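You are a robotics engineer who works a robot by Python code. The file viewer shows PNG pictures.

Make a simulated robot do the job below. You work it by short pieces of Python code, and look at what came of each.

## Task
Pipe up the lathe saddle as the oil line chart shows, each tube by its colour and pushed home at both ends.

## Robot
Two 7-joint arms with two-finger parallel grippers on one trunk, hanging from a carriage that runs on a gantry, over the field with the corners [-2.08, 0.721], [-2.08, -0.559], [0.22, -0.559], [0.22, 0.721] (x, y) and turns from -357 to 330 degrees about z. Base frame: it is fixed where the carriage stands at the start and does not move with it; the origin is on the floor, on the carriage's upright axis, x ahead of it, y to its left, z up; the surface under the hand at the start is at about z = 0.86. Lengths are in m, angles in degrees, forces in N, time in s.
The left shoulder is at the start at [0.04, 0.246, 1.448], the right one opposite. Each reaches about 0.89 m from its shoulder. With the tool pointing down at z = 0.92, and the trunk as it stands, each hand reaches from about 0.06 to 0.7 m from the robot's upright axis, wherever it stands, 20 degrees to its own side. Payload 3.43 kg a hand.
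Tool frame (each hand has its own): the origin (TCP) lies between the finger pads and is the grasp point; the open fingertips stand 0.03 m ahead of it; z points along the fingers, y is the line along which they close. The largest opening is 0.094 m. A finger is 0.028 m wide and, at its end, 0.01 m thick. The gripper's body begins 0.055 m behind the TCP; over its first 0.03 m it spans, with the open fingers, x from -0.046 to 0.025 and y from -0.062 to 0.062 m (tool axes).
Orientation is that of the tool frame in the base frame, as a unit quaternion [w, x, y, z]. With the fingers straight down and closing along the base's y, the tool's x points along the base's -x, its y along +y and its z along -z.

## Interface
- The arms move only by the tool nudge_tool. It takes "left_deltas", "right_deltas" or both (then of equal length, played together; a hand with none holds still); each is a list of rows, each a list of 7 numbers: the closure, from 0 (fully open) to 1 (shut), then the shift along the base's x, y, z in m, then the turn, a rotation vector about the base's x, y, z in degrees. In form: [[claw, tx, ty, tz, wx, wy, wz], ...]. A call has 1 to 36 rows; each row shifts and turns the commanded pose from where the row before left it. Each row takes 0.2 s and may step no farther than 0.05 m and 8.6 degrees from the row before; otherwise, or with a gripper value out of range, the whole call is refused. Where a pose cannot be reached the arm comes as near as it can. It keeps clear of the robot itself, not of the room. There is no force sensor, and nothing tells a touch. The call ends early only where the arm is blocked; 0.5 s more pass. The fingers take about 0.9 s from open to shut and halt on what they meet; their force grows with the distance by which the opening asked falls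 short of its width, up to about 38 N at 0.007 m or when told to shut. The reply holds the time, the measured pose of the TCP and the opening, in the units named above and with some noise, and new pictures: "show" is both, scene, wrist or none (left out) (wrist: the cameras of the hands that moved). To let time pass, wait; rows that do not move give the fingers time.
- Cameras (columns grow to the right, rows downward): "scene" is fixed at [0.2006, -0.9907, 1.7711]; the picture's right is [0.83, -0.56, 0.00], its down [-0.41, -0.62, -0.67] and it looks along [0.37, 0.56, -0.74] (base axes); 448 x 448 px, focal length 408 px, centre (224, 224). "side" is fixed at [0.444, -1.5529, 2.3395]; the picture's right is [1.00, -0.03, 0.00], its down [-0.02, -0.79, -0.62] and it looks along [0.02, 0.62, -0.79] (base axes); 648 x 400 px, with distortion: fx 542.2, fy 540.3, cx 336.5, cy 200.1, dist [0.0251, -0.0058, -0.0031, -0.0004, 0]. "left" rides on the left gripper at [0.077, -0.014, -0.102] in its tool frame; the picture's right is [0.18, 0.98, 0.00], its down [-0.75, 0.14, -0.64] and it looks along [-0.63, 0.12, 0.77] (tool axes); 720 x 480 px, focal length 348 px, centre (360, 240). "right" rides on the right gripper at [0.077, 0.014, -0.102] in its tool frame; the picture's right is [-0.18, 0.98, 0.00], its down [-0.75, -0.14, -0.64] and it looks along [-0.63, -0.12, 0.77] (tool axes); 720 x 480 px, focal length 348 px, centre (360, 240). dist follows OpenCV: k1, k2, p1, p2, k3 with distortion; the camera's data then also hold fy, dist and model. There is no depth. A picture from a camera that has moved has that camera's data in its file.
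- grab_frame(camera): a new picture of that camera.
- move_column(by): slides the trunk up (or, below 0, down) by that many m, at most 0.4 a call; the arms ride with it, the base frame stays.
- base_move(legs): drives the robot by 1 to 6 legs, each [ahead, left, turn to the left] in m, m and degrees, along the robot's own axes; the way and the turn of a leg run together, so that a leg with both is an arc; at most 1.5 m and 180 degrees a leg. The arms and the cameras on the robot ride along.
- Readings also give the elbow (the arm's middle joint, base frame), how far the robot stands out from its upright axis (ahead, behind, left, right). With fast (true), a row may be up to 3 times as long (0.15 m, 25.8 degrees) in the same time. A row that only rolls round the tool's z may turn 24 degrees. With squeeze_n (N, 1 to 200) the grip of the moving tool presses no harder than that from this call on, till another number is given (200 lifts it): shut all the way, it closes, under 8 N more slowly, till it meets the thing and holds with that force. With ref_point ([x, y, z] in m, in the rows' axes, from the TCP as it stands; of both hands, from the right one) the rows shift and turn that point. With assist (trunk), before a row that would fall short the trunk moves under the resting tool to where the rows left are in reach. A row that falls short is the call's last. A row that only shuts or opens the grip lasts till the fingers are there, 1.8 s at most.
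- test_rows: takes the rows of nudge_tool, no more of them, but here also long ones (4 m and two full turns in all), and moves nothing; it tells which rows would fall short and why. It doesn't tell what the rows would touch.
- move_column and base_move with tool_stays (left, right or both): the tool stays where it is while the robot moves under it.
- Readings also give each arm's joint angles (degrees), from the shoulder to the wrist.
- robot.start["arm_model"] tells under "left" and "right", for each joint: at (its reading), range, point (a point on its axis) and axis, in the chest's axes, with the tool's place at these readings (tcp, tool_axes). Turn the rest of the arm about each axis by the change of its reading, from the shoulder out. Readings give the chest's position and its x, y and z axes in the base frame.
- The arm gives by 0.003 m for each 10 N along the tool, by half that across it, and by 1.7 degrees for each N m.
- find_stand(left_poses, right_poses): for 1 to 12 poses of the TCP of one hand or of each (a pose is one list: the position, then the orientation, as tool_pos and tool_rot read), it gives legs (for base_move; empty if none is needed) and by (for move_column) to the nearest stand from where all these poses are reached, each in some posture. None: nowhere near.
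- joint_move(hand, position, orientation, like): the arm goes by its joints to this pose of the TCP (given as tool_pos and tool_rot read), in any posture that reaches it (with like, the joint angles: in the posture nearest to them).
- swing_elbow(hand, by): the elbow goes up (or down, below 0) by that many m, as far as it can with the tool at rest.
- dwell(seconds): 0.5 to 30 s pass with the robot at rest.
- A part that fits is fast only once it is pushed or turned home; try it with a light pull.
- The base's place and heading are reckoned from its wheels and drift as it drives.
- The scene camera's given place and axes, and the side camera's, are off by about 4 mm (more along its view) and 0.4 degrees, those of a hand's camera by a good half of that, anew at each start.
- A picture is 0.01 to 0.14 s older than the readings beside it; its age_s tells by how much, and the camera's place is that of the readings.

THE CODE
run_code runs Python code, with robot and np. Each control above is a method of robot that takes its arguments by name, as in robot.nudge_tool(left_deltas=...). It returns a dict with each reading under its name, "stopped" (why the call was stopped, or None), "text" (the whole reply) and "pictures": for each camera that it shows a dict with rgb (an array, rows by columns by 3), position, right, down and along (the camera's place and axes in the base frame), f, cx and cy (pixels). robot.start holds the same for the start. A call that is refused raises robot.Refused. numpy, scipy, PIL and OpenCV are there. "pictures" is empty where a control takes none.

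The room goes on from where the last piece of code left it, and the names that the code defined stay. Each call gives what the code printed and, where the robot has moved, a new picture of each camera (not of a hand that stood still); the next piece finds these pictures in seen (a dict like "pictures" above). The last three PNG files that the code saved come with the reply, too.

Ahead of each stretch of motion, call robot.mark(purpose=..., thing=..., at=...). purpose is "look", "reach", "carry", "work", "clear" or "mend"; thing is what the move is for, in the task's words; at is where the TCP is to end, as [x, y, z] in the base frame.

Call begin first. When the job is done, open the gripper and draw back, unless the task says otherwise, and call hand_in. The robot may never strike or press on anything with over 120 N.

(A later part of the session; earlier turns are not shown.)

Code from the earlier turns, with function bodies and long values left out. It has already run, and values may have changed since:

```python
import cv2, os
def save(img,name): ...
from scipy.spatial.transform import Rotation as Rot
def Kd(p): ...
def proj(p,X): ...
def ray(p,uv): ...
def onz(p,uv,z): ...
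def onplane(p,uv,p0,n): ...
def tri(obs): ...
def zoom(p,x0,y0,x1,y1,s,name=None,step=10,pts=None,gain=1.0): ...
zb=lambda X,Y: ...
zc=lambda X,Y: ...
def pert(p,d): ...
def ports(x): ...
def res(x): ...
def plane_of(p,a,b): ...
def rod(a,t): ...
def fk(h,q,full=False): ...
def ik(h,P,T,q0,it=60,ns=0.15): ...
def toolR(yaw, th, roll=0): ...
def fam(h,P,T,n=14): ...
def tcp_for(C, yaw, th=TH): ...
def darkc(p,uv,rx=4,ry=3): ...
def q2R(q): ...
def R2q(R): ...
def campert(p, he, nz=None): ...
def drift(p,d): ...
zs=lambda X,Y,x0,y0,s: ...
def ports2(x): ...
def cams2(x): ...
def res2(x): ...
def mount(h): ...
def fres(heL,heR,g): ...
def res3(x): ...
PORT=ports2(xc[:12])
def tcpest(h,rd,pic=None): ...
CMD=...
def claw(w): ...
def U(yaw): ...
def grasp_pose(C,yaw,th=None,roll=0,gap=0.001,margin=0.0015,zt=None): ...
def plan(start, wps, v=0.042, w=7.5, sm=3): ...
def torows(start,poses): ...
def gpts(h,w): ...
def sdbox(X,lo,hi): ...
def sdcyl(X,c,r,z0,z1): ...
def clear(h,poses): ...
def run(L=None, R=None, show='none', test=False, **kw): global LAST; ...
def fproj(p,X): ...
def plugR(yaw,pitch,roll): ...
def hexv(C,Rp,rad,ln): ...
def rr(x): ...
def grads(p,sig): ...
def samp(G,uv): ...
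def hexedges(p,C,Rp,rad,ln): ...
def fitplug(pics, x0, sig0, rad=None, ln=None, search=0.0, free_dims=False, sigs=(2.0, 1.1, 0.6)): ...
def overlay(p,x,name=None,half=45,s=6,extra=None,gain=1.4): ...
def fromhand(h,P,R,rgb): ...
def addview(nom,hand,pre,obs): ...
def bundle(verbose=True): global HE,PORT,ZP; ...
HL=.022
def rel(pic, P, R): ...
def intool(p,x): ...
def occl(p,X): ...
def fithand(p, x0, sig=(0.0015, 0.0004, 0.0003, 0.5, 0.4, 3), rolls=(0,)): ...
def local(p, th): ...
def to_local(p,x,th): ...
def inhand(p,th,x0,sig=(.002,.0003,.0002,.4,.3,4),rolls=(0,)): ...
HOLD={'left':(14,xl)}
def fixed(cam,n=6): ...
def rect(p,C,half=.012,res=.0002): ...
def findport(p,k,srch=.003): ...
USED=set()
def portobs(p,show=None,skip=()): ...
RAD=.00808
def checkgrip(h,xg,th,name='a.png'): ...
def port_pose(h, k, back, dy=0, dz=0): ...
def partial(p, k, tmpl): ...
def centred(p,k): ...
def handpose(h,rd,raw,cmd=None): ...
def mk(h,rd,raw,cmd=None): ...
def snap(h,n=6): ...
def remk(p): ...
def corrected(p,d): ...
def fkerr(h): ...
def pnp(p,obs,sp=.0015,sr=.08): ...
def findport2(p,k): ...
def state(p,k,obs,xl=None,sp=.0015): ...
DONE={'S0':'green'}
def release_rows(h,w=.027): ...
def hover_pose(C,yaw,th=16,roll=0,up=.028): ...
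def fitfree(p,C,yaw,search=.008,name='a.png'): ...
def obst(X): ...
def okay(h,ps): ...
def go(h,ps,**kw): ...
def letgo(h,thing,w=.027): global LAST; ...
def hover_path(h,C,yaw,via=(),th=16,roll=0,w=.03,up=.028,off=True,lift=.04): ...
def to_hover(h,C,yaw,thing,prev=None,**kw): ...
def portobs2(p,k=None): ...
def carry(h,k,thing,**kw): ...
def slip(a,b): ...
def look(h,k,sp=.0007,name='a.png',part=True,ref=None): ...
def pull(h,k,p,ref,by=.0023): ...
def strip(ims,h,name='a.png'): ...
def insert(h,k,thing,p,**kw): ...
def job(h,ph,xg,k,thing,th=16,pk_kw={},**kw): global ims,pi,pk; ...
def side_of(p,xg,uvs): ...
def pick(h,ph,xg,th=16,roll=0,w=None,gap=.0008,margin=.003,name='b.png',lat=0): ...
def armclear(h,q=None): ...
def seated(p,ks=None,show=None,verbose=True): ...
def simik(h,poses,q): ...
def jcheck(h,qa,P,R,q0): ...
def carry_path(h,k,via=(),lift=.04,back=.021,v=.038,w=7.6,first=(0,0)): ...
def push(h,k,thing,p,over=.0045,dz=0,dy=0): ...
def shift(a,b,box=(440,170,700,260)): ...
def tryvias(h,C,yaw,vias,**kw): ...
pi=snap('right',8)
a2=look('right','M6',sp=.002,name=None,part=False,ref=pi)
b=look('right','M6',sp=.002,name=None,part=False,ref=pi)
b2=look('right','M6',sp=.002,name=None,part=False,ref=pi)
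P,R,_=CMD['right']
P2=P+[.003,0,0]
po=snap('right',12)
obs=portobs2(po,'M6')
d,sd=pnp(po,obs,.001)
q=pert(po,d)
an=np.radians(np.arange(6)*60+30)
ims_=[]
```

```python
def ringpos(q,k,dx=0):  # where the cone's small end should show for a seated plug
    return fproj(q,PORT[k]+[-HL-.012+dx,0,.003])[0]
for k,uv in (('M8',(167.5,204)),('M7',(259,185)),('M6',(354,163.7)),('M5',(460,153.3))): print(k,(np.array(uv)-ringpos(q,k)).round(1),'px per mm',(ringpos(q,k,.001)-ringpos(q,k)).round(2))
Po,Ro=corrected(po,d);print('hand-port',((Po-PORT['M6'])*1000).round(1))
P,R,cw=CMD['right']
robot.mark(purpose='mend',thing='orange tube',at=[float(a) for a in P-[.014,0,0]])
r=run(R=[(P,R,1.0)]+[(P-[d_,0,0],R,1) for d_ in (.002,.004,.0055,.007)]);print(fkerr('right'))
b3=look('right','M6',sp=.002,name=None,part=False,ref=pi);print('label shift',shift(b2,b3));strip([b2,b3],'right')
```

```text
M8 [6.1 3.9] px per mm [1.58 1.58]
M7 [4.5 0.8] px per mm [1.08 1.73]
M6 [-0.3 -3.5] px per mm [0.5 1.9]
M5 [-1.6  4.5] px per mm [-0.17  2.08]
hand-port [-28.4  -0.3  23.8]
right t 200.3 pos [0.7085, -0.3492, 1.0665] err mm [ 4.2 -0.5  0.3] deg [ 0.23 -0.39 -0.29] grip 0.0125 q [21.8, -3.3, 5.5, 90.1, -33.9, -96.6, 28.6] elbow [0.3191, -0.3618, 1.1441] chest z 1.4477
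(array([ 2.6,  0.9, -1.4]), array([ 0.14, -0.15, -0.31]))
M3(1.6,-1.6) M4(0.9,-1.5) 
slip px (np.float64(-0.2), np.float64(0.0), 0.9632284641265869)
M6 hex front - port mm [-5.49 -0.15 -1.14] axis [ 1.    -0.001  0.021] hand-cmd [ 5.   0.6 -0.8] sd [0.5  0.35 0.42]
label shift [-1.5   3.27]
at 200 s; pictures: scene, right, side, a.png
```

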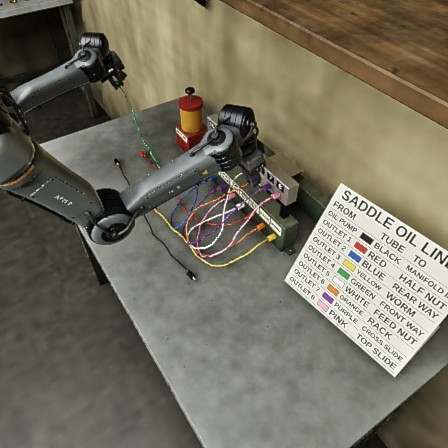

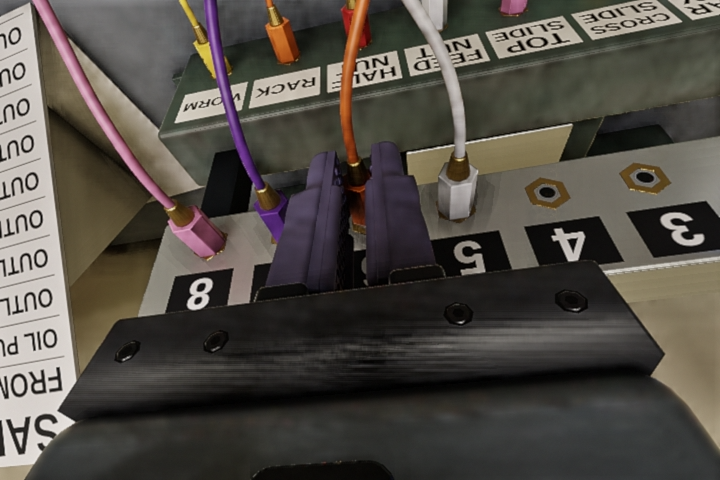

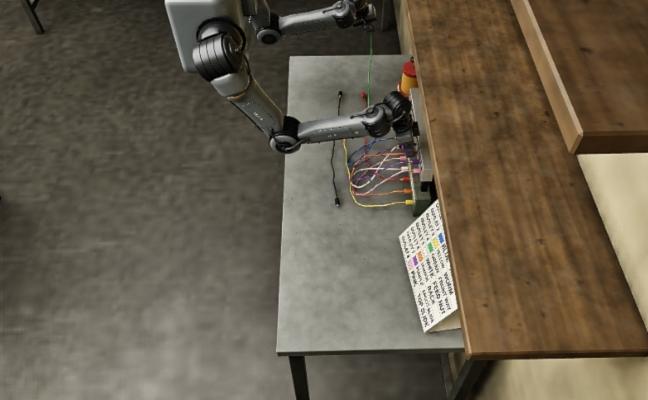

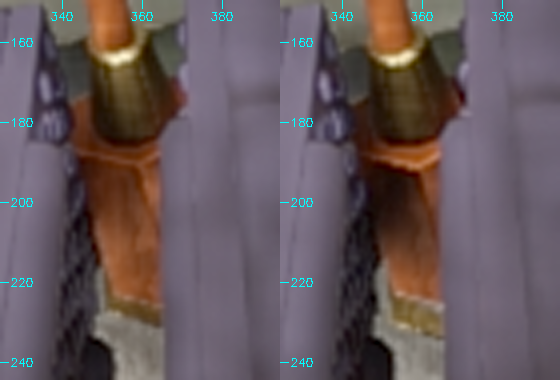

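```python
def about(P,R,c,rv):
    Q=Rot.from_rotvec(rv,degrees=True).as_matrix();return c+Q@(P-c),Q@R
P,R,_=CMD['right'];ps=[]
for d_,an_ in ((.002,.6),(.005,1.0),(.008,1.0),(.0105,1.0)):
    c=P+[.025-d_,0,-.0238];p_,r_=about(P-[d_,0,0],R,c,[0,an_,0]);ps.append((p_,r_,1))
r=run(R=ps);print(fkerr('right'))
pz=snap('right',10);pz['obs']=portobs2(pz,'M6')
print(slip(pi,pz))
for sg in (.3,3):
    xl,s_,q=inhand(pz,16,[.0145,0,-.0238,0,1.2,29],sig=(.002,.0003,.0002,.4,sg,3));print((xl[:6]*[1000,1000,1000,1,1,1]).round(2),round(s_,2))
state(pz,'M6',pz['obs'],xl,.0008)
overlay(q,xl,'a.png',half=45,s=7,gain=1.8);
```

```text
right t 201.5 pos [0.6947, -0.3472, 1.0659] err mm [ 0.5  1.5 -0.7] deg [-0.22  0.12 -0.46] grip 0.0125 q [20.6, -4.3, 6.3, 92.3, -34.2, -99.0, 28.0] elbow [0.3079, -0.3544, 1.1399] chest z 1.4474
(array([ 0.7,  0.2, -0.5]), array([-0.17,  0.01, -0.36]))
M3(0.6,-0.5) M4(0.4,-0.4) 
(np.float64(-0.2), np.float64(0.2), 0.8780218362808228)
[ 14.44   0.21 -23.81  -0.1    1.27  28.73] 1.48
[ 14.5    0.18 -23.81  -0.09   1.67  28.51] 1.49
M6 hex front - port mm [-19.67  -0.27   0.28] axis [ 1.    -0.003  0.01 ] hand-cmd [ 1.4  0.5 -0.4] sd [0.45 0.32 0.37]
at 202 s; pictures: scene, right, side, a.png
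```

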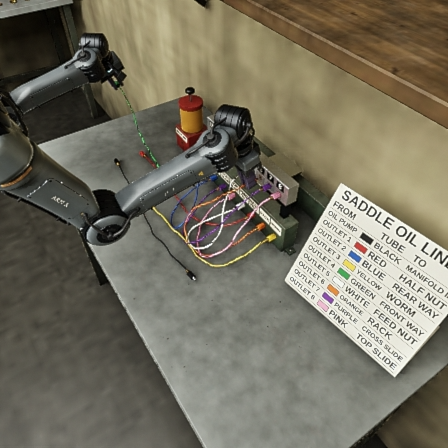

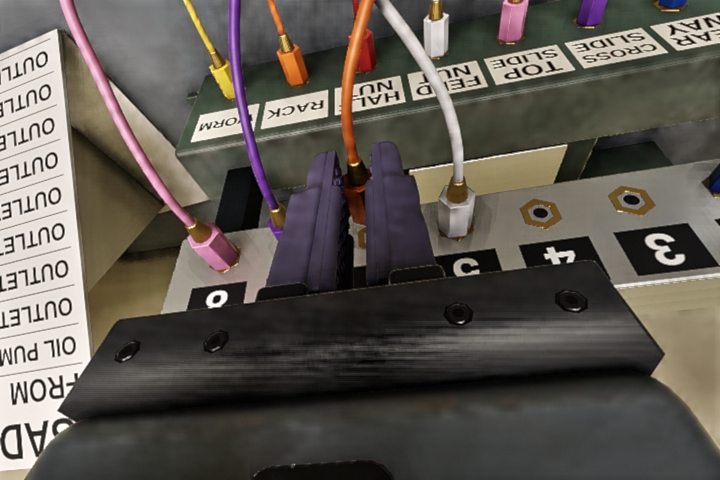

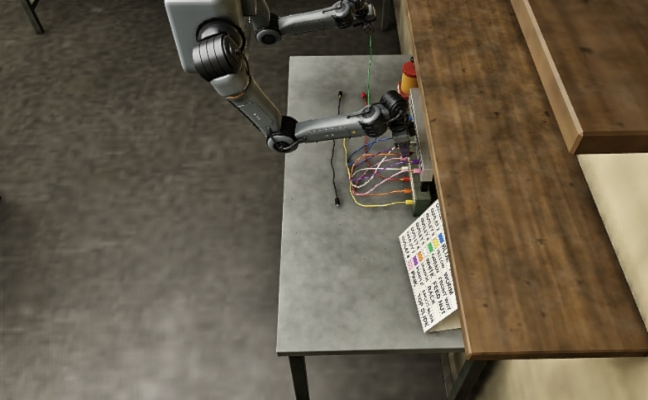

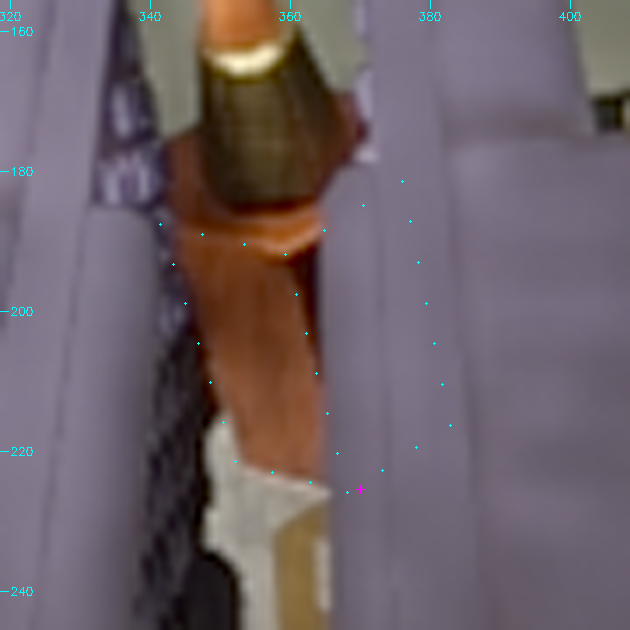

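```python
HOLD['right']=(16,(np.r_[.0145,.0001,-.0238,-.1,1.4,29,RAD,HL]));pz['xl']=HOLD['right'][1];pz['st']=state(pz,'M6',pz['obs'],None,.0008)
def push(h,k,thing,p,over=.006,dz=0,dy=0):
    e,ax,Ph=p['st'];P,R,_=CMD[h];tip=e+ax*.005
    off=np.clip(Ph[0]-P[0],-.001,.003) if h=='right' else 0
    base=P+[0,-tip[1]+dy,-tip[2]+dz];D=-e[0]+off
    ds=[(d,0) for d in (D-.017,D-.013) if d>.002]+[(D-.010,0),(D-.0065,0),(D-.003,-.0002),(D+.0005,-.0005),(D+.004,-.0008),(D+over,-.0009),(D+over,-.0009)]
    ps=[(base+[d,0,z],R,1) for d,z in ds]
    robot.mark(purpose='work',thing=thing,at=[float(a) for a in base+[D,0,0]])
    r=run(**{'L' if h=='left' else 'R':ps});print('fk err',fkerr(h))
    return look(h,k,sp=.002,name=None,part=False,ref=p)
a=push('right','M6','orange tube',pz);strip([a2,a],'right')
```

```text
M6 hex front - port mm [-19.67  -0.35   0.23] axis [ 1.    -0.003  0.005] hand-cmd [ 1.4  0.5 -0.4] sd [0.45 0.32 0.37]
right t 203.5 pos [0.7137, -0.3486, 1.068] err mm [-7.5 -0.3  2.5] deg [-0.14  1.16 -0.22] grip 0.0125 q [24.6, -3.5, 5.6, 86.8, -33.1, -98.5, 27.8] elbow [0.3324, -0.3607, 1.1551] chest z 1.4476
fk err (array([-5.5,  0.6,  2.6]), array([-0.21,  1.05, -0.23]))
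M3(-1.1,2.0) M4(-0.9,2.0) 
slip px (np.float64(0.0), np.float64(0.0), 0.9037229418754578)
M6 hex front - port mm [-2.11  0.16  0.08] axis [ 1.    -0.001 -0.014] hand-cmd [-7.6  0.6  1.1] sd [0.47 0.34 0.42]
at 204 s; pictures: scene, right, left, side, a.png
```

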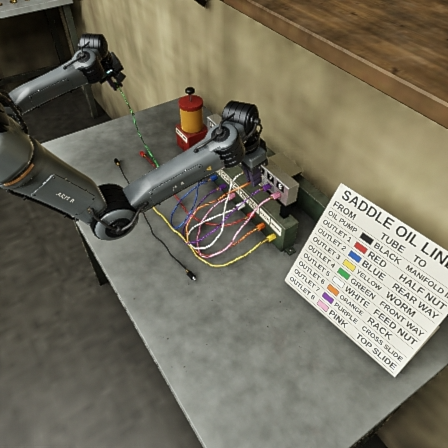

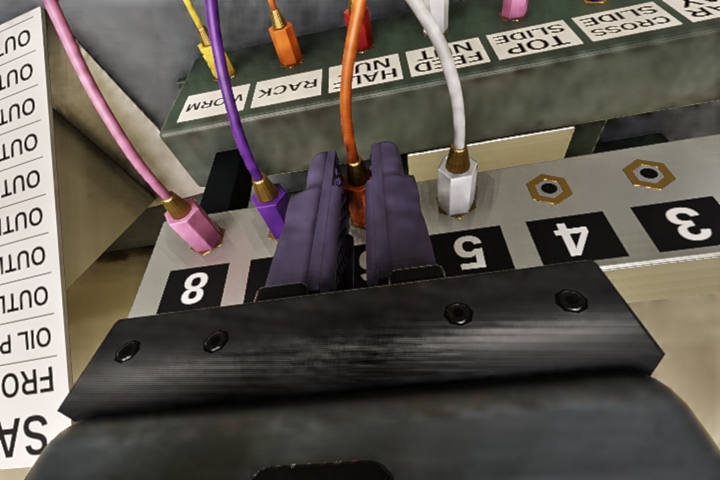

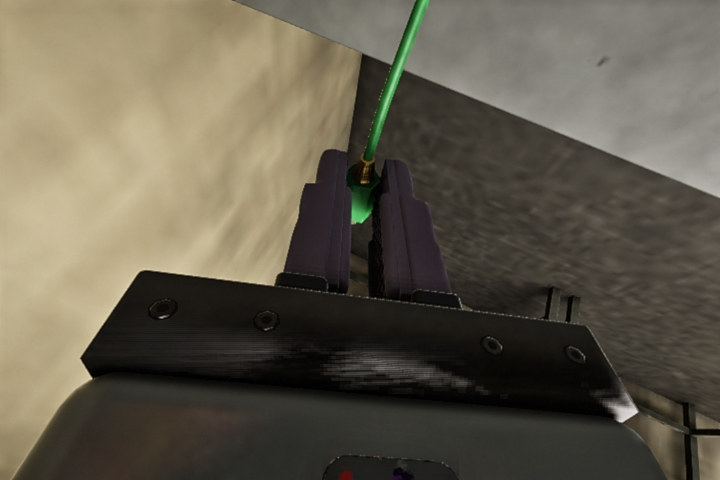

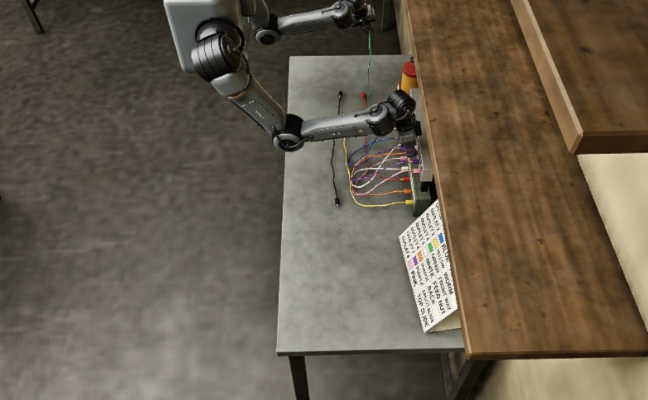

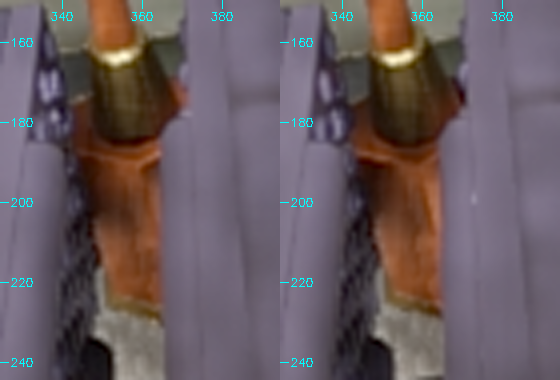

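```python
P,R,_=CMD['right'];c=P+[.0255+.004,0,-.0238]
ps=[about(P,R,c,rv)+(1,) for rv in ([0,-1.8,0],[0,-1.8,0],[0,0,1.5],[0,0,1.5],[0,0,-1.3],[0,0,-1.3],[0,-.6,0])]
r=run(R=ps);print(fkerr('right'))
a3=look('right','M6',sp=.002,name=None,part=False,ref=pz);print('label shift',shift(a,a3));strip([a,a3],'right')
```

```text
right t 205.4 pos [0.7137, -0.3487, 1.0676] err mm [-7.3 -0.4  2.5] deg [-0.02  1.29 -0.21] grip 0.0125 q [24.3, -3.6, 5.7, 87.2, -33.0, -98.1, 27.7] elbow [0.3322, -0.3618, 1.1527] chest z 1.4475
(array([-5.5,  1.2,  2.9]), array([ 0.1 ,  1.22, -0.26]))
M3(-0.7,2.3) M4(-0.4,2.3) 
slip px (np.float64(0.0), np.float64(-0.2), 0.9231885671615601)
M6 hex front - port mm [-2.25  0.02  0.1 ] axis [ 1.    -0.001 -0.007] hand-cmd [-7.6  0.3  1.2] sd [0.47 0.34 0.42]
label shift [ 0.11 -0.53]
at 205 s; pictures: scene, side, a.png
```

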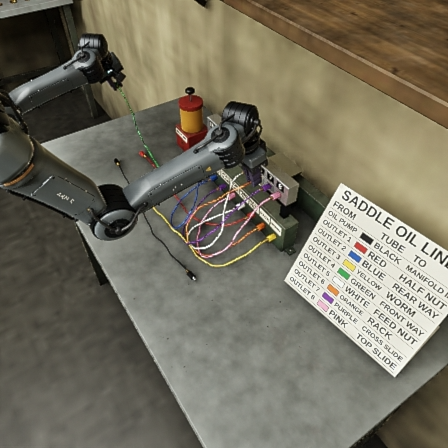

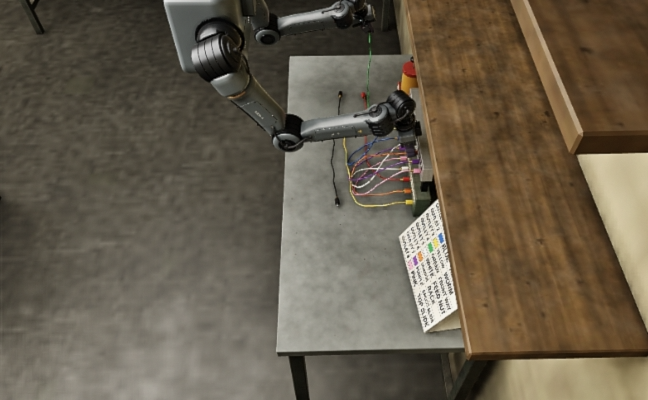

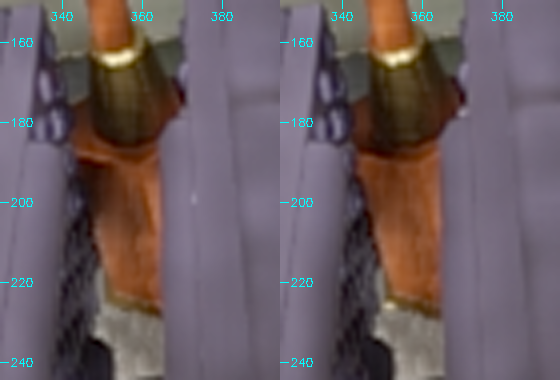

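```python
P,R,_=CMD['right'];P=P+[-.001,0,.0004];c=P+[.0255,0.0003,-.0235]
ps=[about(P,R,c,[an_,0,0])+(1,) for an_ in (-4,-10,-16,-22,-27,-29,-29)]
if okay('right',ps):
    r=run(R=ps);print(fkerr('right'))
    a4=look('right','M6',sp=.002,name=None,part=False,ref=pz);strip([a3,a4],'right')
```

```text
7 rows {'manif': (-0.0008, 0)} NOT RUN every row is in reach
at 205 s; pictures: scene, side
```

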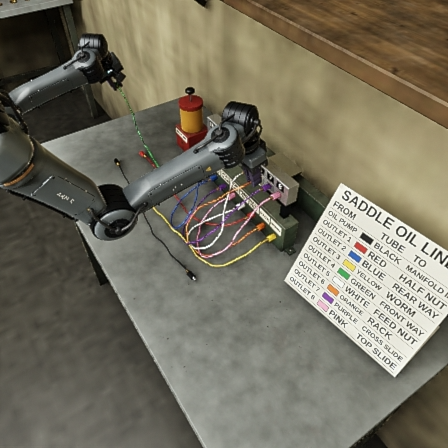

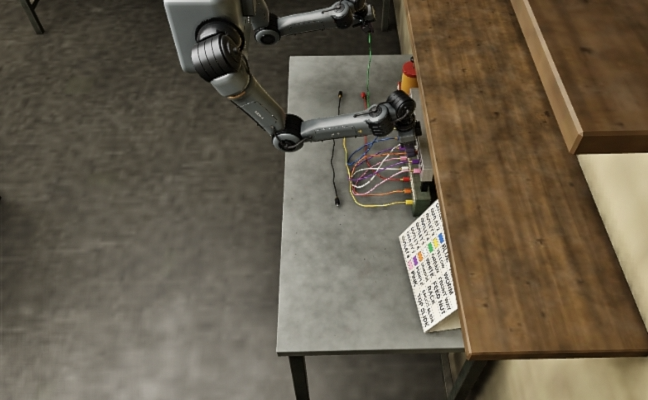

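```python
TW=(P.copy(),R.copy(),c.copy())
r=run(R=[about(P,R,c,[an_,0,0])+(1,) for an_ in (-4,-9,-13)]);print(fkerr('right'))
a4=look('right','M6',sp=.002,name=None,part=False,ref=pz);strip([a3,a4],'right')
```

```text
right t 206.3 pos [0.7136, -0.3442, 1.0667] err mm [-6.4 -1.2  1.7] deg [-0.33  0.98 -0.51] grip 0.0125 q [26.4, 5.7, -12.0, 85.9, -30.1, -99.8, 36.9] elbow [0.3388, -0.4041, 1.1593] chest z 1.4475
(array([-4.9,  1. ,  2.1]), array([-0.44,  0.98, -0.48]))
M3(-1.0,1.8) M4(-0.8,1.9) 
slip px (np.float64(0.0), np.float64(-0.4), 0.909694492816925)
M6 hex front - port mm [-2.48  0.2   0.2 ] axis [ 1.    -0.002 -0.003] hand-cmd [-6.8  0.9  0.8] sd [0.41 0.27 0.35]
at 206 s; pictures: scene, right, side, a.png
```

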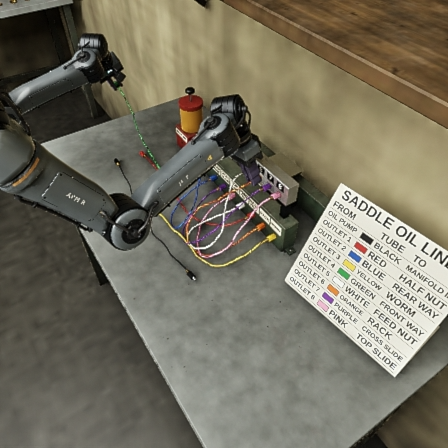

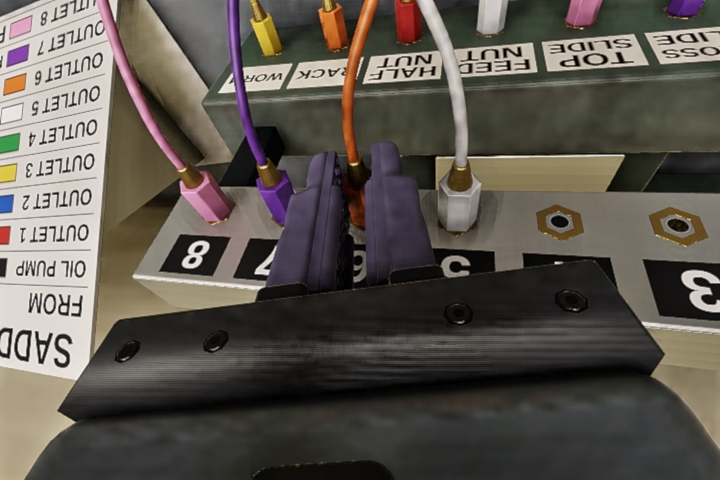

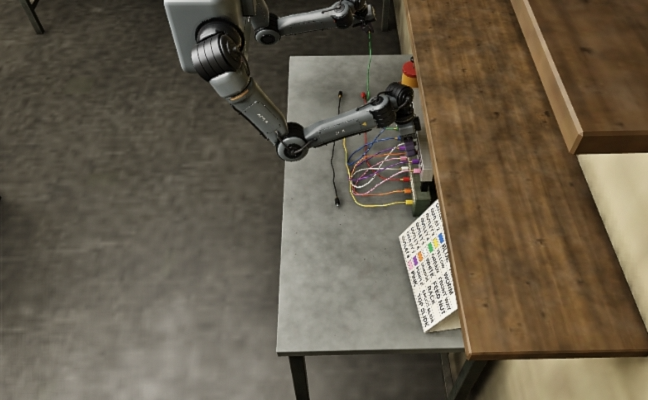

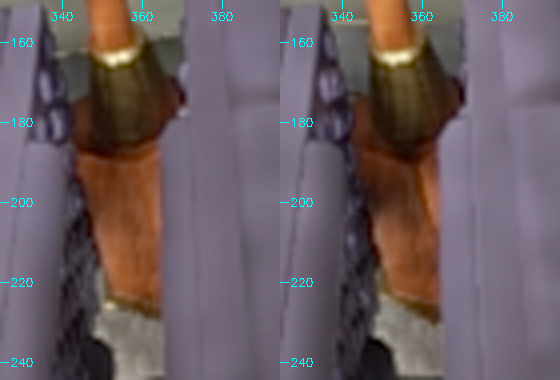

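```python
P,R,c=TW
r=run(R=[about(P,R,c,[an_,0,0])+(1,) for an_ in (-19,-25,-29,-29)]);print(fkerr('right'))
a5=look('right','M6',sp=.002,name=None,part=False,ref=pz);strip([a4,a5],'right')
d,sd=pnp(a5,a5['obs'],.002);q=pert(a5,d);q['hand']='right';q['rd']=a5['rd'];o=seated(q,['M5','M7','M8'],show='b.png')
```

```text
right t 207.2 pos [0.7129, -0.3371, 1.0634] err mm [-7.1 -0.2  0.7] deg [-0.28  1.12 -1.23] grip 0.0125 q [33.2, 12.0, -31.0, 81.0, -27.7, -104.4, 45.7] elbow [0.3721, -0.4334, 1.1848] chest z 1.4476
(array([-4.4,  0.8,  3. ]), array([-0.25,  0.84, -1.15]))

slip px (np.float64(0.0), np.float64(-0.4), 0.911409318447113)
M6 hex front - port mm [-1.82 -0.25  1.65] axis [ 1.    -0.009 -0.005] hand-cmd [-6.   0.7  2.1] sd [0. 0. 0.]
Traceback (most recent call last):
  File "code87", line 5, in <module>
    d,sd=pnp(a5,a5['obs'],.002);q=pert(a5,d);q['hand']='right';q['rd']=a5['rd'];o=seated(q,['M5','M7','M8'],show='b.png')
         ~~~^^^^^^^^^^^^^^^^^^^
  File "code34", line 4, in pnp
    f=least_squares(lambda d:np.r_[((fproj(pert(p,d),X)-uv)/sg).ravel(),d[:3]/sp,d[3:]/np.radians(sr)],np.zeros(6),x_scale=.001)
  File "code34", line 4, in <lambda>
    f=least_squares(lambda d:np.r_[((fproj(pert(p,d),X)-uv)/sg).ravel(),d[:3]/sp,d[3:]/np.radians(sr)],np.zeros(6),x_scale=.001)
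                                     ~~~~~^^^^^^^^^^^^^
  File "code17", line 6, in fproj
    c=(np.atleast_2d(X)-p['position'])@p['_R'].T
       ~~~~~~~~~~~~~~~~^~~~~~~~~~~~~~
ValueError: operands could not be broadcast together with shapes (1,0) (3,)
at 207 s; pictures: scene, right, side, a.png
```

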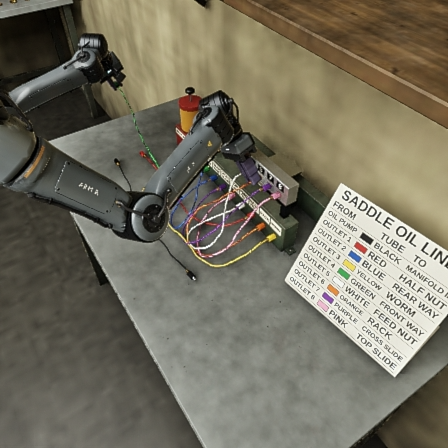

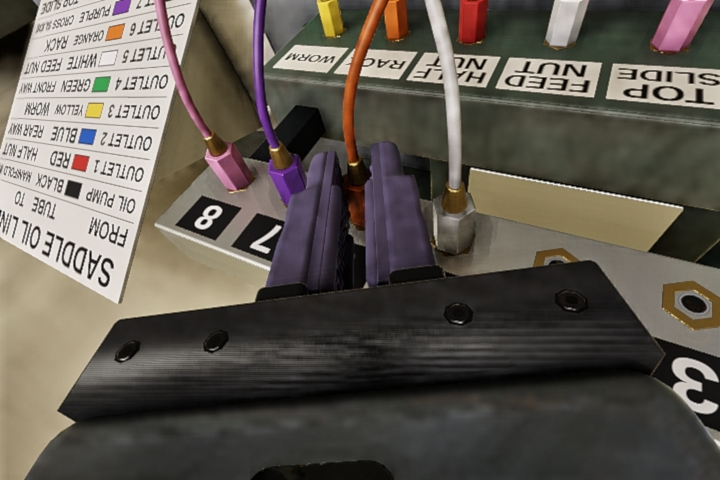

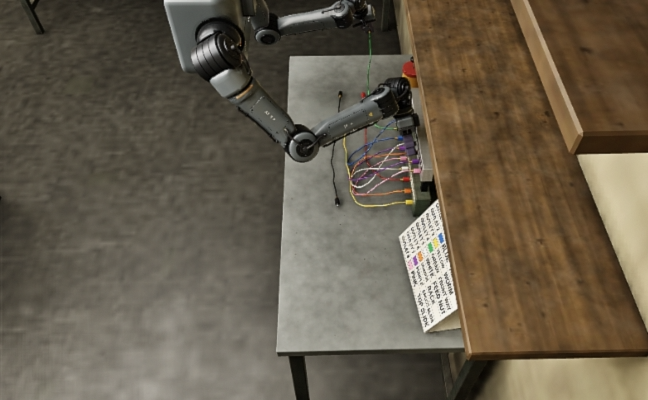

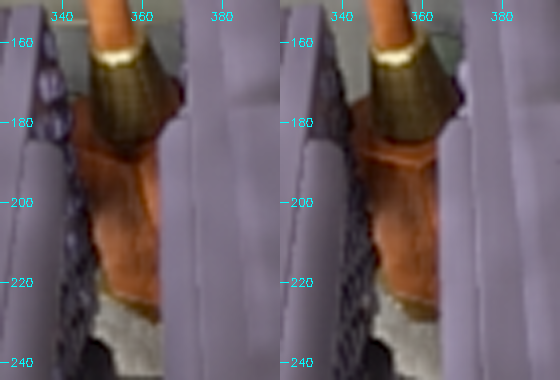

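```python
P,R,_=CMD['right'];up=R@toolR(0,16).T@np.array([0,0,1.])
r=run(R=[(P+[d_,0,0]-up*.12*d_,R,1) for d_ in (.002,.0035,.005,.005)]);print(fkerr('right'))
a6=look('right','M6',sp=.002,name=None,part=False,ref=pz);strip([a5,a6],'right')
print('shift near plug',shift(a5,a6,(170,150,280,260)),shift(a5,a6,(430,180,560,262)))
```

```text
right t 208.1 pos [0.7133, -0.3368, 1.0635] err mm [-11.7   0.4   1.3] deg [-0.63  1.44 -1.35] grip 0.0125 q [33.8, 11.7, -31.3, 79.9, -27.6, -104.7, 45.7] elbow [0.3713, -0.4308, 1.1856] chest z 1.4471
(array([-7.8,  1.3,  2.4]), array([-0.7 ,  1.35, -1.45]))

slip px (np.float64(0.0), np.float64(-0.6), 0.9127883911132812)
M6 hex front - port mm [-0.77 -0.42  0.99] axis [ 1.    -0.014 -0.012] hand-cmd [-9.6  1.   2.1] sd [0. 0. 0.]
shift near plug [ 0.39 -0.67] [0.5 0.1]
at 208 s; pictures: scene, side, a.png
```

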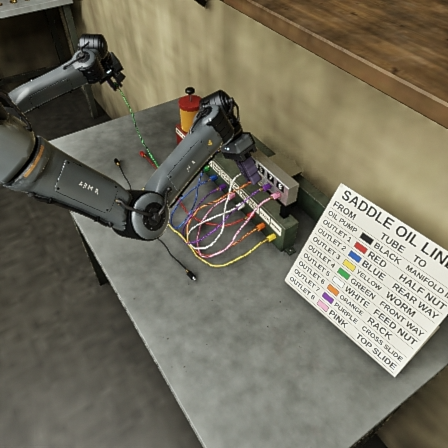

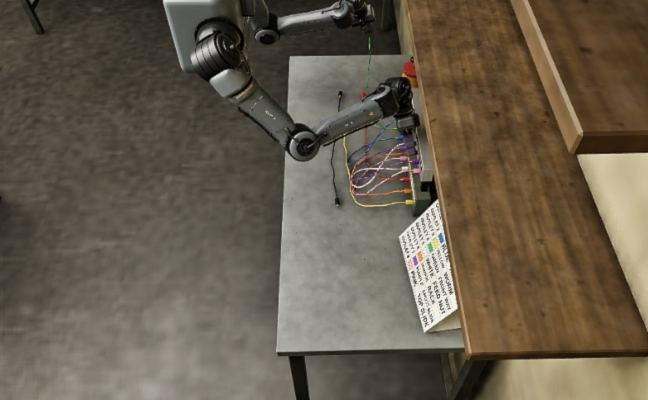

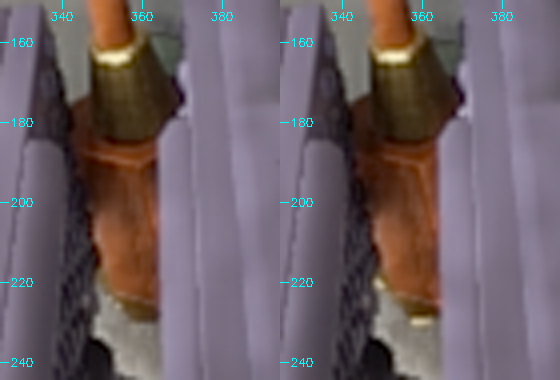

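```python
def topview(p,ks,name,z=None):
    tiles=[]
    for k in ks:
        C=PORT[k];gx=np.arange(.006,-.04,-.0002);gy=np.arange(.014,-.014,-.0002);Y,X=np.meshgrid(gy,gx)
        W=np.c_[C[0]+X.ravel(),C[1]+Y.ravel(),np.full(X.size,C[2]+.007)];uv=fproj(p,W).reshape(*X.shape,2).astype(np.float32)
        t=(255*(cv2.remap(p['rgb'].astype(np.float32),uv[...,0],uv[...,1],cv2.INTER_CUBIC).clip(0,255)/255)**.7).astype(np.uint8)
        t=cv2.resize(t,None,fx=1.6,fy=1.6)
        for x_ in (0,-.022):
            yy=int((.006-x_)/.0002*1.6);cv2.line(t,(0,yy),(60,yy),(0,255,255),1);cv2.line(t,(165,yy),(223,yy),(0,255,255),1)
        cv2.putText(t,k,(2,14),0,.5,(0,255,255));tiles.append(t)
    return np.hstack(tiles)
def cal(p,sp=.002):
    d,sd=pnp(p,p['obs'],sp);q=pert(p,d);q['hand']=p['hand'];q['rd']=p['rd'];return q
save(np.vstack([topview(cal(pz,.0008),['S3','S4','S5','S6','S7','M5','M8'],None),topview(cal(a4),['S3','S4','S5','S6','S7','M5','M7'],None)]),'a.png')
```

```text
at 208 s; pictures: a.png
```

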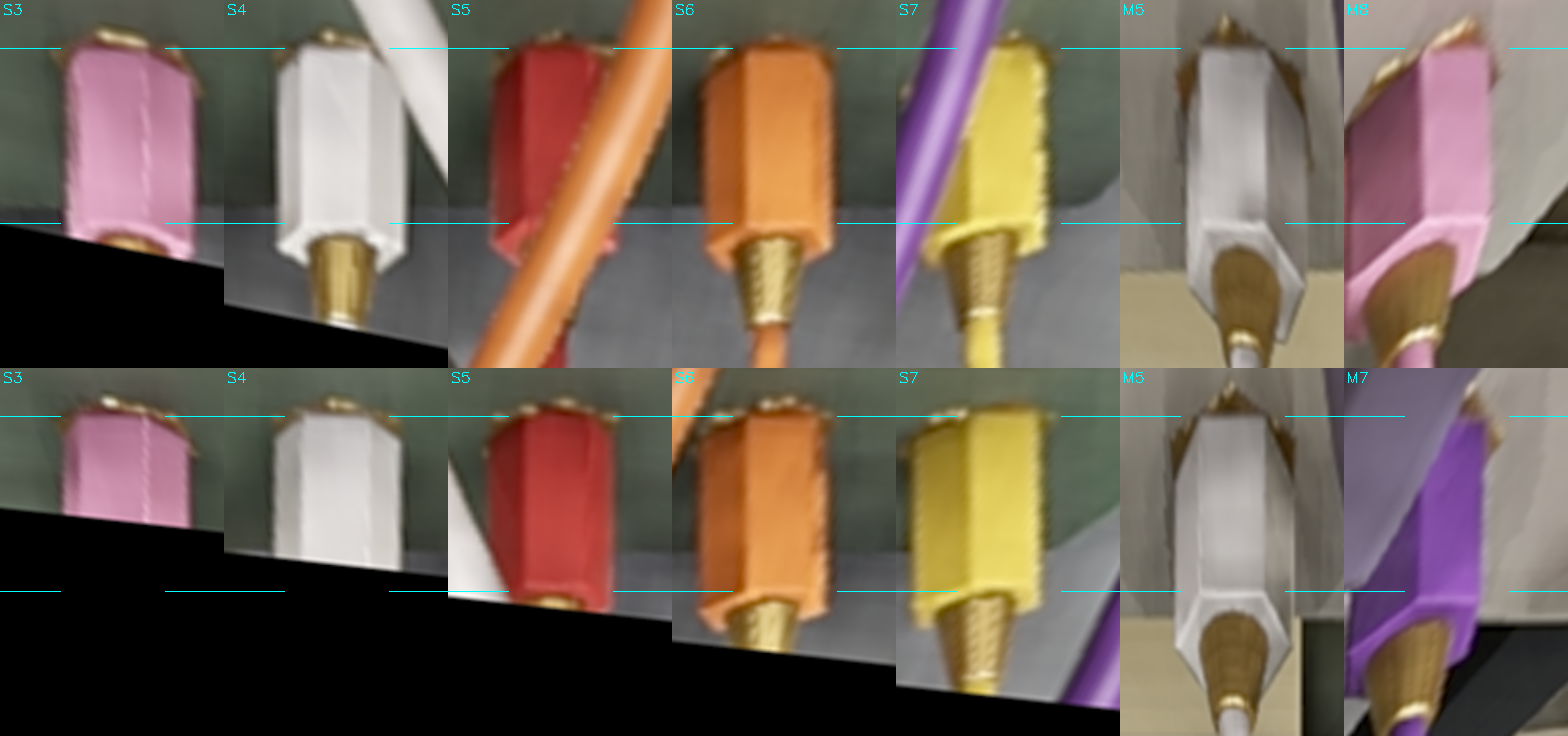

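```python
P,R,c=TW   # upright pose pressing about 6.5 mm
def stage(back,an_,pitch=0):
    p_,r_=about(P,R,c,[an_,0,0]);return (p_+[-back,0,.0005],r_,1)
robot.mark(purpose='mend',thing='orange tube',at=[float(a) for a in P-[.022,0,0]])
r=run(R=[stage(.0,-25),stage(.006,-19),stage(.011,-13),stage(.015,-7),stage(.019,-2),stage(.022,0)]);print(fkerr('right'))
pz2=snap('right',10);pz2['obs']=portobs2(pz2,'M6');s=slip(pz,pz2);print(s)
xl=HOLD['right'][1].copy();xl[0]+=s[1]*.00055;HOLD['right']=(16,xl);pz2['xl']=xl
pz2['st']=state(pz2,'M6',pz2['obs'],None,.0008);strip([pz,pz2],'right')
```

```text
right t 209.8 pos [0.6988, -0.3492, 1.0657] err mm [ 0.8 -0.9 -0.3] deg [-0.36  0.14 -0.25] grip 0.0125 q [21.1, -4.0, 6.1, 91.7, -35.4, -98.4, 29.3] elbow [0.3133, -0.3554, 1.1421] chest z 1.4473
(array([0.7, 0.6, 0.9]), array([-0.32,  0.07, -0.3 ]))
M3(-0.5,-0.3) M4(-0.7,-0.3) 
(np.float64(0.2), np.float64(-0.6), 0.967541515827179)
M6 hex front - port mm [-16.5    0.65   0.77] axis [ 1.    -0.001  0.015] hand-cmd [0.8 1.1 0.5] sd [0.44 0.32 0.37]
at 210 s; pictures: scene, right, left, side, a.png
```

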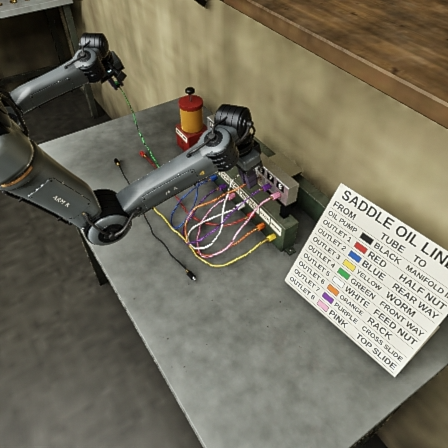

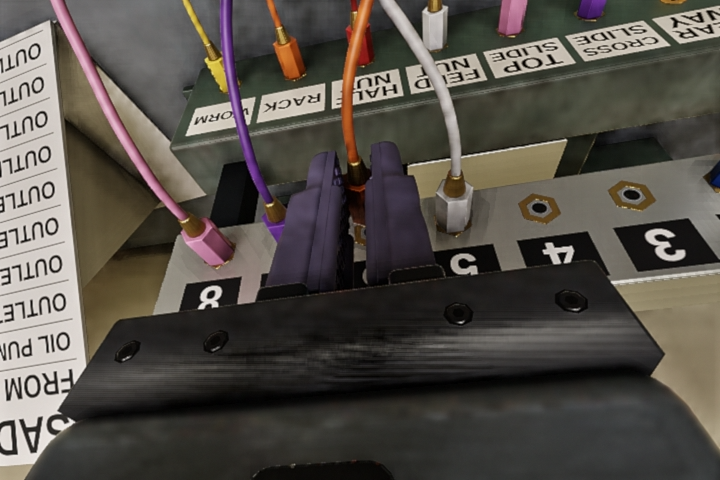

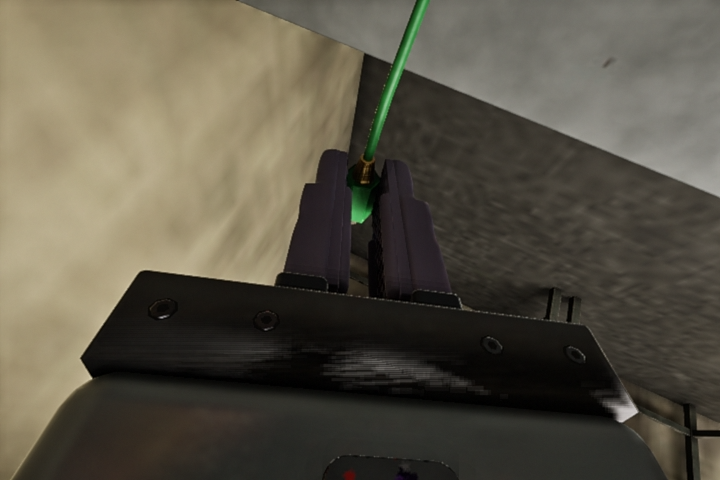

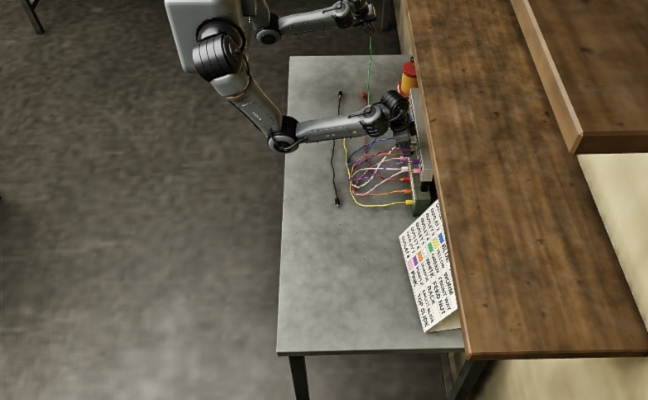

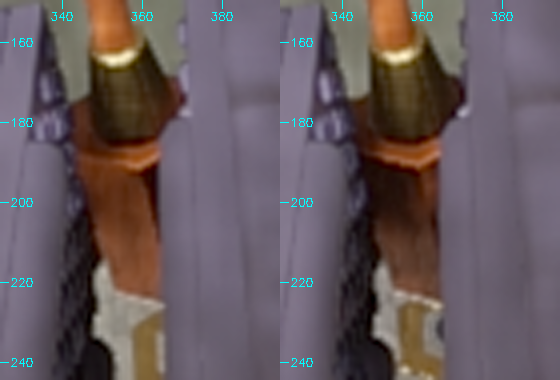

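```python
def push(h,k,thing,p,over=.006,dz=0,dy=0):
    e,ax,Ph=p['st'];P,R,_=CMD[h];tip=e+ax*.005
    off=np.clip(Ph[0]-P[0],-.001,.003) if h=='right' else 0
    base=P+[0,-tip[1]+dy,-tip[2]+dz];D=-e[0]+off
    ds=[(d,0) for d in (D-.018,D-.0145) if d>.0015]+[(D-.011,0),(D-.0065,0),(D+over-.001,-.0006),(D+over,-.0008),(D+over,-.0008)]
    ps=[(base+[d,0,z],R,1) for d,z in ds]
    robot.mark(purpose='work',thing=thing,at=[float(a) for a in base+[D,0,0]])
    r=run(**{'L' if h=='left' else 'R':ps});print('fk err',fkerr(h))
    return look(h,k,sp=.002,name=None,part=False,ref=p)
a7=push('right','M6','orange tube',pz2,over=.0065);strip([a,a7],'right')
```

```text
right t 211.1 pos [0.7128, -0.349, 1.066] err mm [-9.  -0.   1.6] deg [-0.38  1.06 -0.14] grip 0.0125 q [24.4, -3.3, 5.6, 87.1, -34.6, -98.0, 29.1] elbow [0.3315, -0.3603, 1.152] chest z 1.4476
fk err (array([-6.2,  1. ,  3.8]), array([-0.4 ,  1.01, -0.15]))
M3(-1.5,1.8) M4(-1.3,1.9) 
slip px (np.float64(0.0), np.float64(0.0), 0.8848721981048584)
M6 hex front - port mm [-2.52  0.09  0.06] axis [ 1.     0.001 -0.002] hand-cmd [-8.6  1.2  1.8] sd [0.47 0.34 0.42]
at 211 s; pictures: scene, right, left, side, a.png
```

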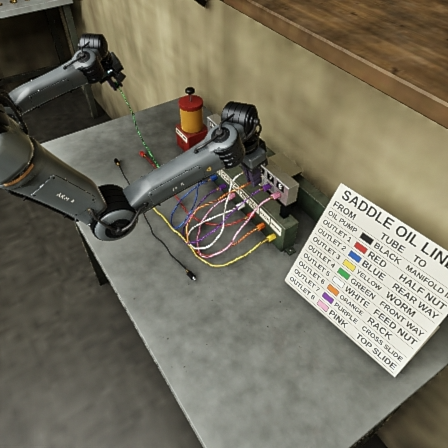

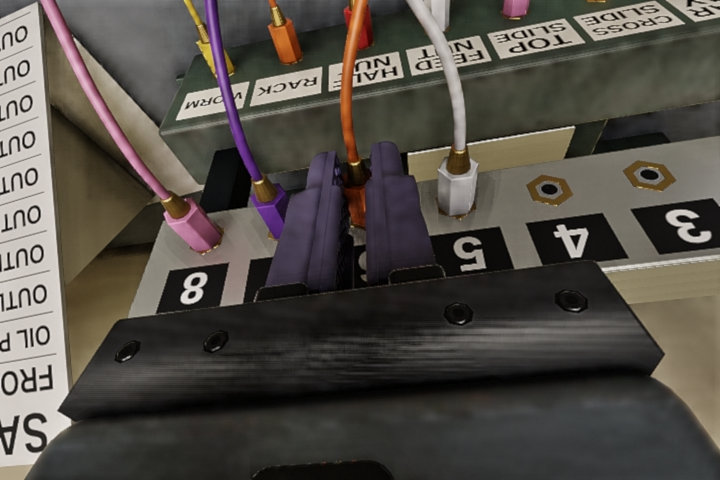

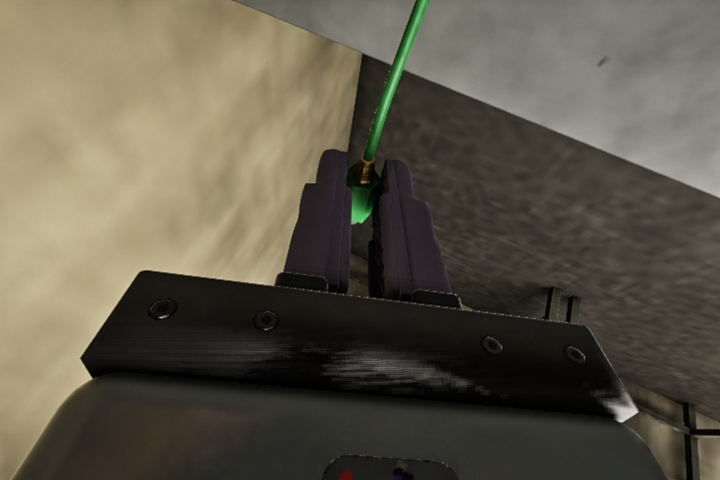

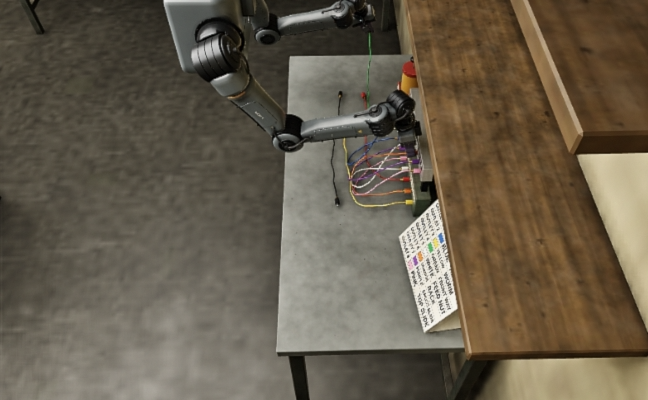

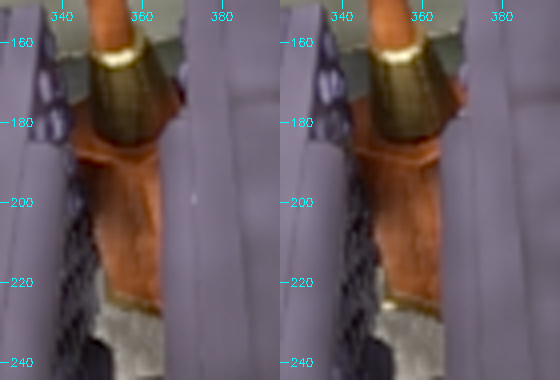

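```python
P,R,_=CMD['right'];P=P+[-.002,-.0003,.0005];c=P+[.0255,0.0003,-.0232];TW2=(P.copy(),R.copy(),c.copy())
ps=[about(P,R,c,[an_,0,0])+(1,) for an_ in (5,12,19,25,29,31,31)]
print(clear('right',[(p_-[.0065,0,0],r_,1) for p_,r_,_ in ps]));t=robot.test_rows(right_deltas=torows(CMD['right'],ps))['text'];print(t)
if t.startswith('every'):
    r=run(R=ps);print(fkerr('right'))
    a8=look('right','M6',sp=.002,name=None,part=False,ref=pz2);strip([a7,a8],'right')
```

```text
{'manif': (0.0059, 6)}
every row is in reach
right t 214.0 pos [0.7124, -0.3616, 1.0629] err mm [-7.4 -0.4  1.5] deg [0.27 0.95 0.84] grip 0.0125 q [31.4, -16.4, 26.7, 82.6, 33.9, -102.7, -47.1] elbow [0.36, -0.2943, 1.1802] chest z 1.4469
(array([-4.9, -0.4,  2.1]), array([0.2 , 0.89, 0.75]))
M1(-1.6,1.4) M3(-1.1,1.4) M4(-1.0,1.5) 
slip px (np.float64(0.2), np.float64(0.2), 0.8158619999885559)
M6 hex front - port mm [-2.49 -0.37  0.08] axis [ 1.     0.008 -0.001] hand-cmd [-6.6  0.1  1.2] sd [0.48 0.34 0.41]
at 214 s; pictures: scene, right, side, a.png
```

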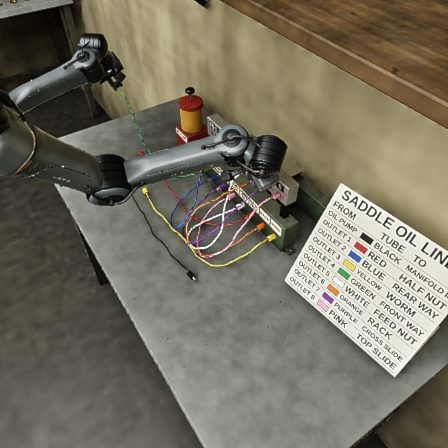

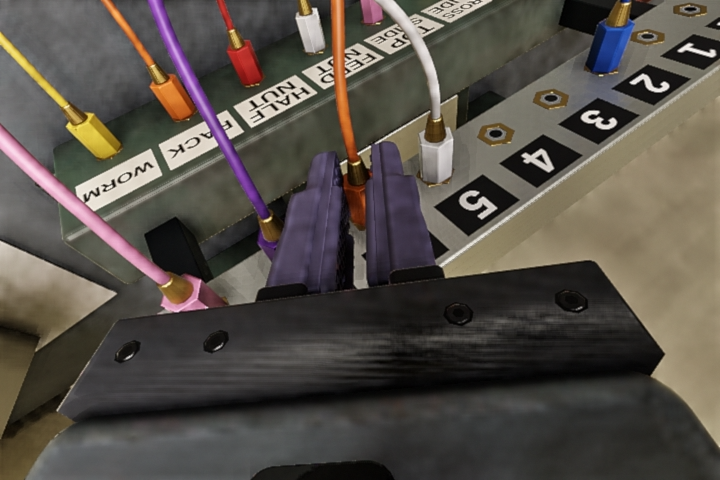

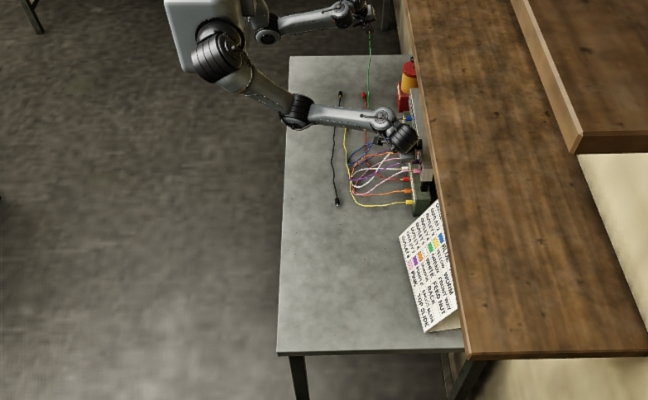

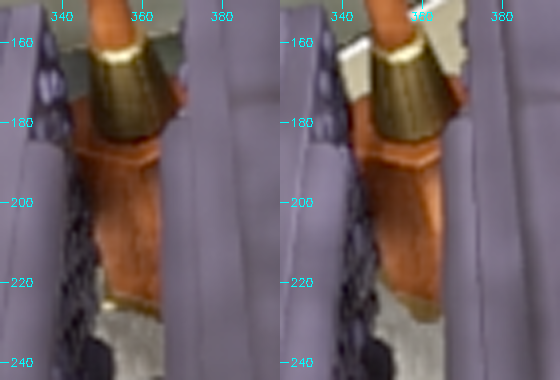

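```python
import inspect
print(CMD['right'][0], CMD['right'][2], CMD['left'][0], CMD['left'][2])
print(USED, DONE)
print(HOLD)
from PIL import Image
p=robot.grab_frame(camera='right'); Image.fromarray(p['pictures']['right']['rgb']).save('r.png')
p=robot.grab_frame(camera='scene'); Image.fromarray(p['pictures']['scene']['rgb']).resize((896,896),Image.LANCZOS).save('s.png')
p=robot.grab_frame(camera='side'); Image.fromarray(p['pictures']['side']['rgb']).resize((1296,800),Image.LANCZOS).save('d.png')
```

```text
[ 0.7198 -0.3612  1.0614] 1 [0.62  0.345 1.045] 1.0
{'M5', 'S0', 'S1', 'S6', 'S2', 'S4', 'S3', 'M8', 'M2', 'S5', 'S7', 'M7'} {'S0': 'green', 'S5': 'red tube', 'S7': 'yellow tube', 'S6': 'orange tube', 'S2': 'purple tube', 'S3': 'pink tube', 'S1': 'blue tube', 'S4': 'white tube', 'M5': 'white tube', 'M2': 'blue tube', 'M8': 'pink tube', 'M7': 'purple tube'}
{'left': (14, array([ 0.0108, -0.0001, -0.0263,  0.1118, -0.263 ,  2.1324,  0.008 ,  0.022 ])), 'right': (16, array([ 0.0142,  0.0001, -0.0238, -0.1   ,  1.4   , 29.    ,  0.0081,  0.022 ]))}
at 214 s; pictures: r.png, s.png, d.png
```

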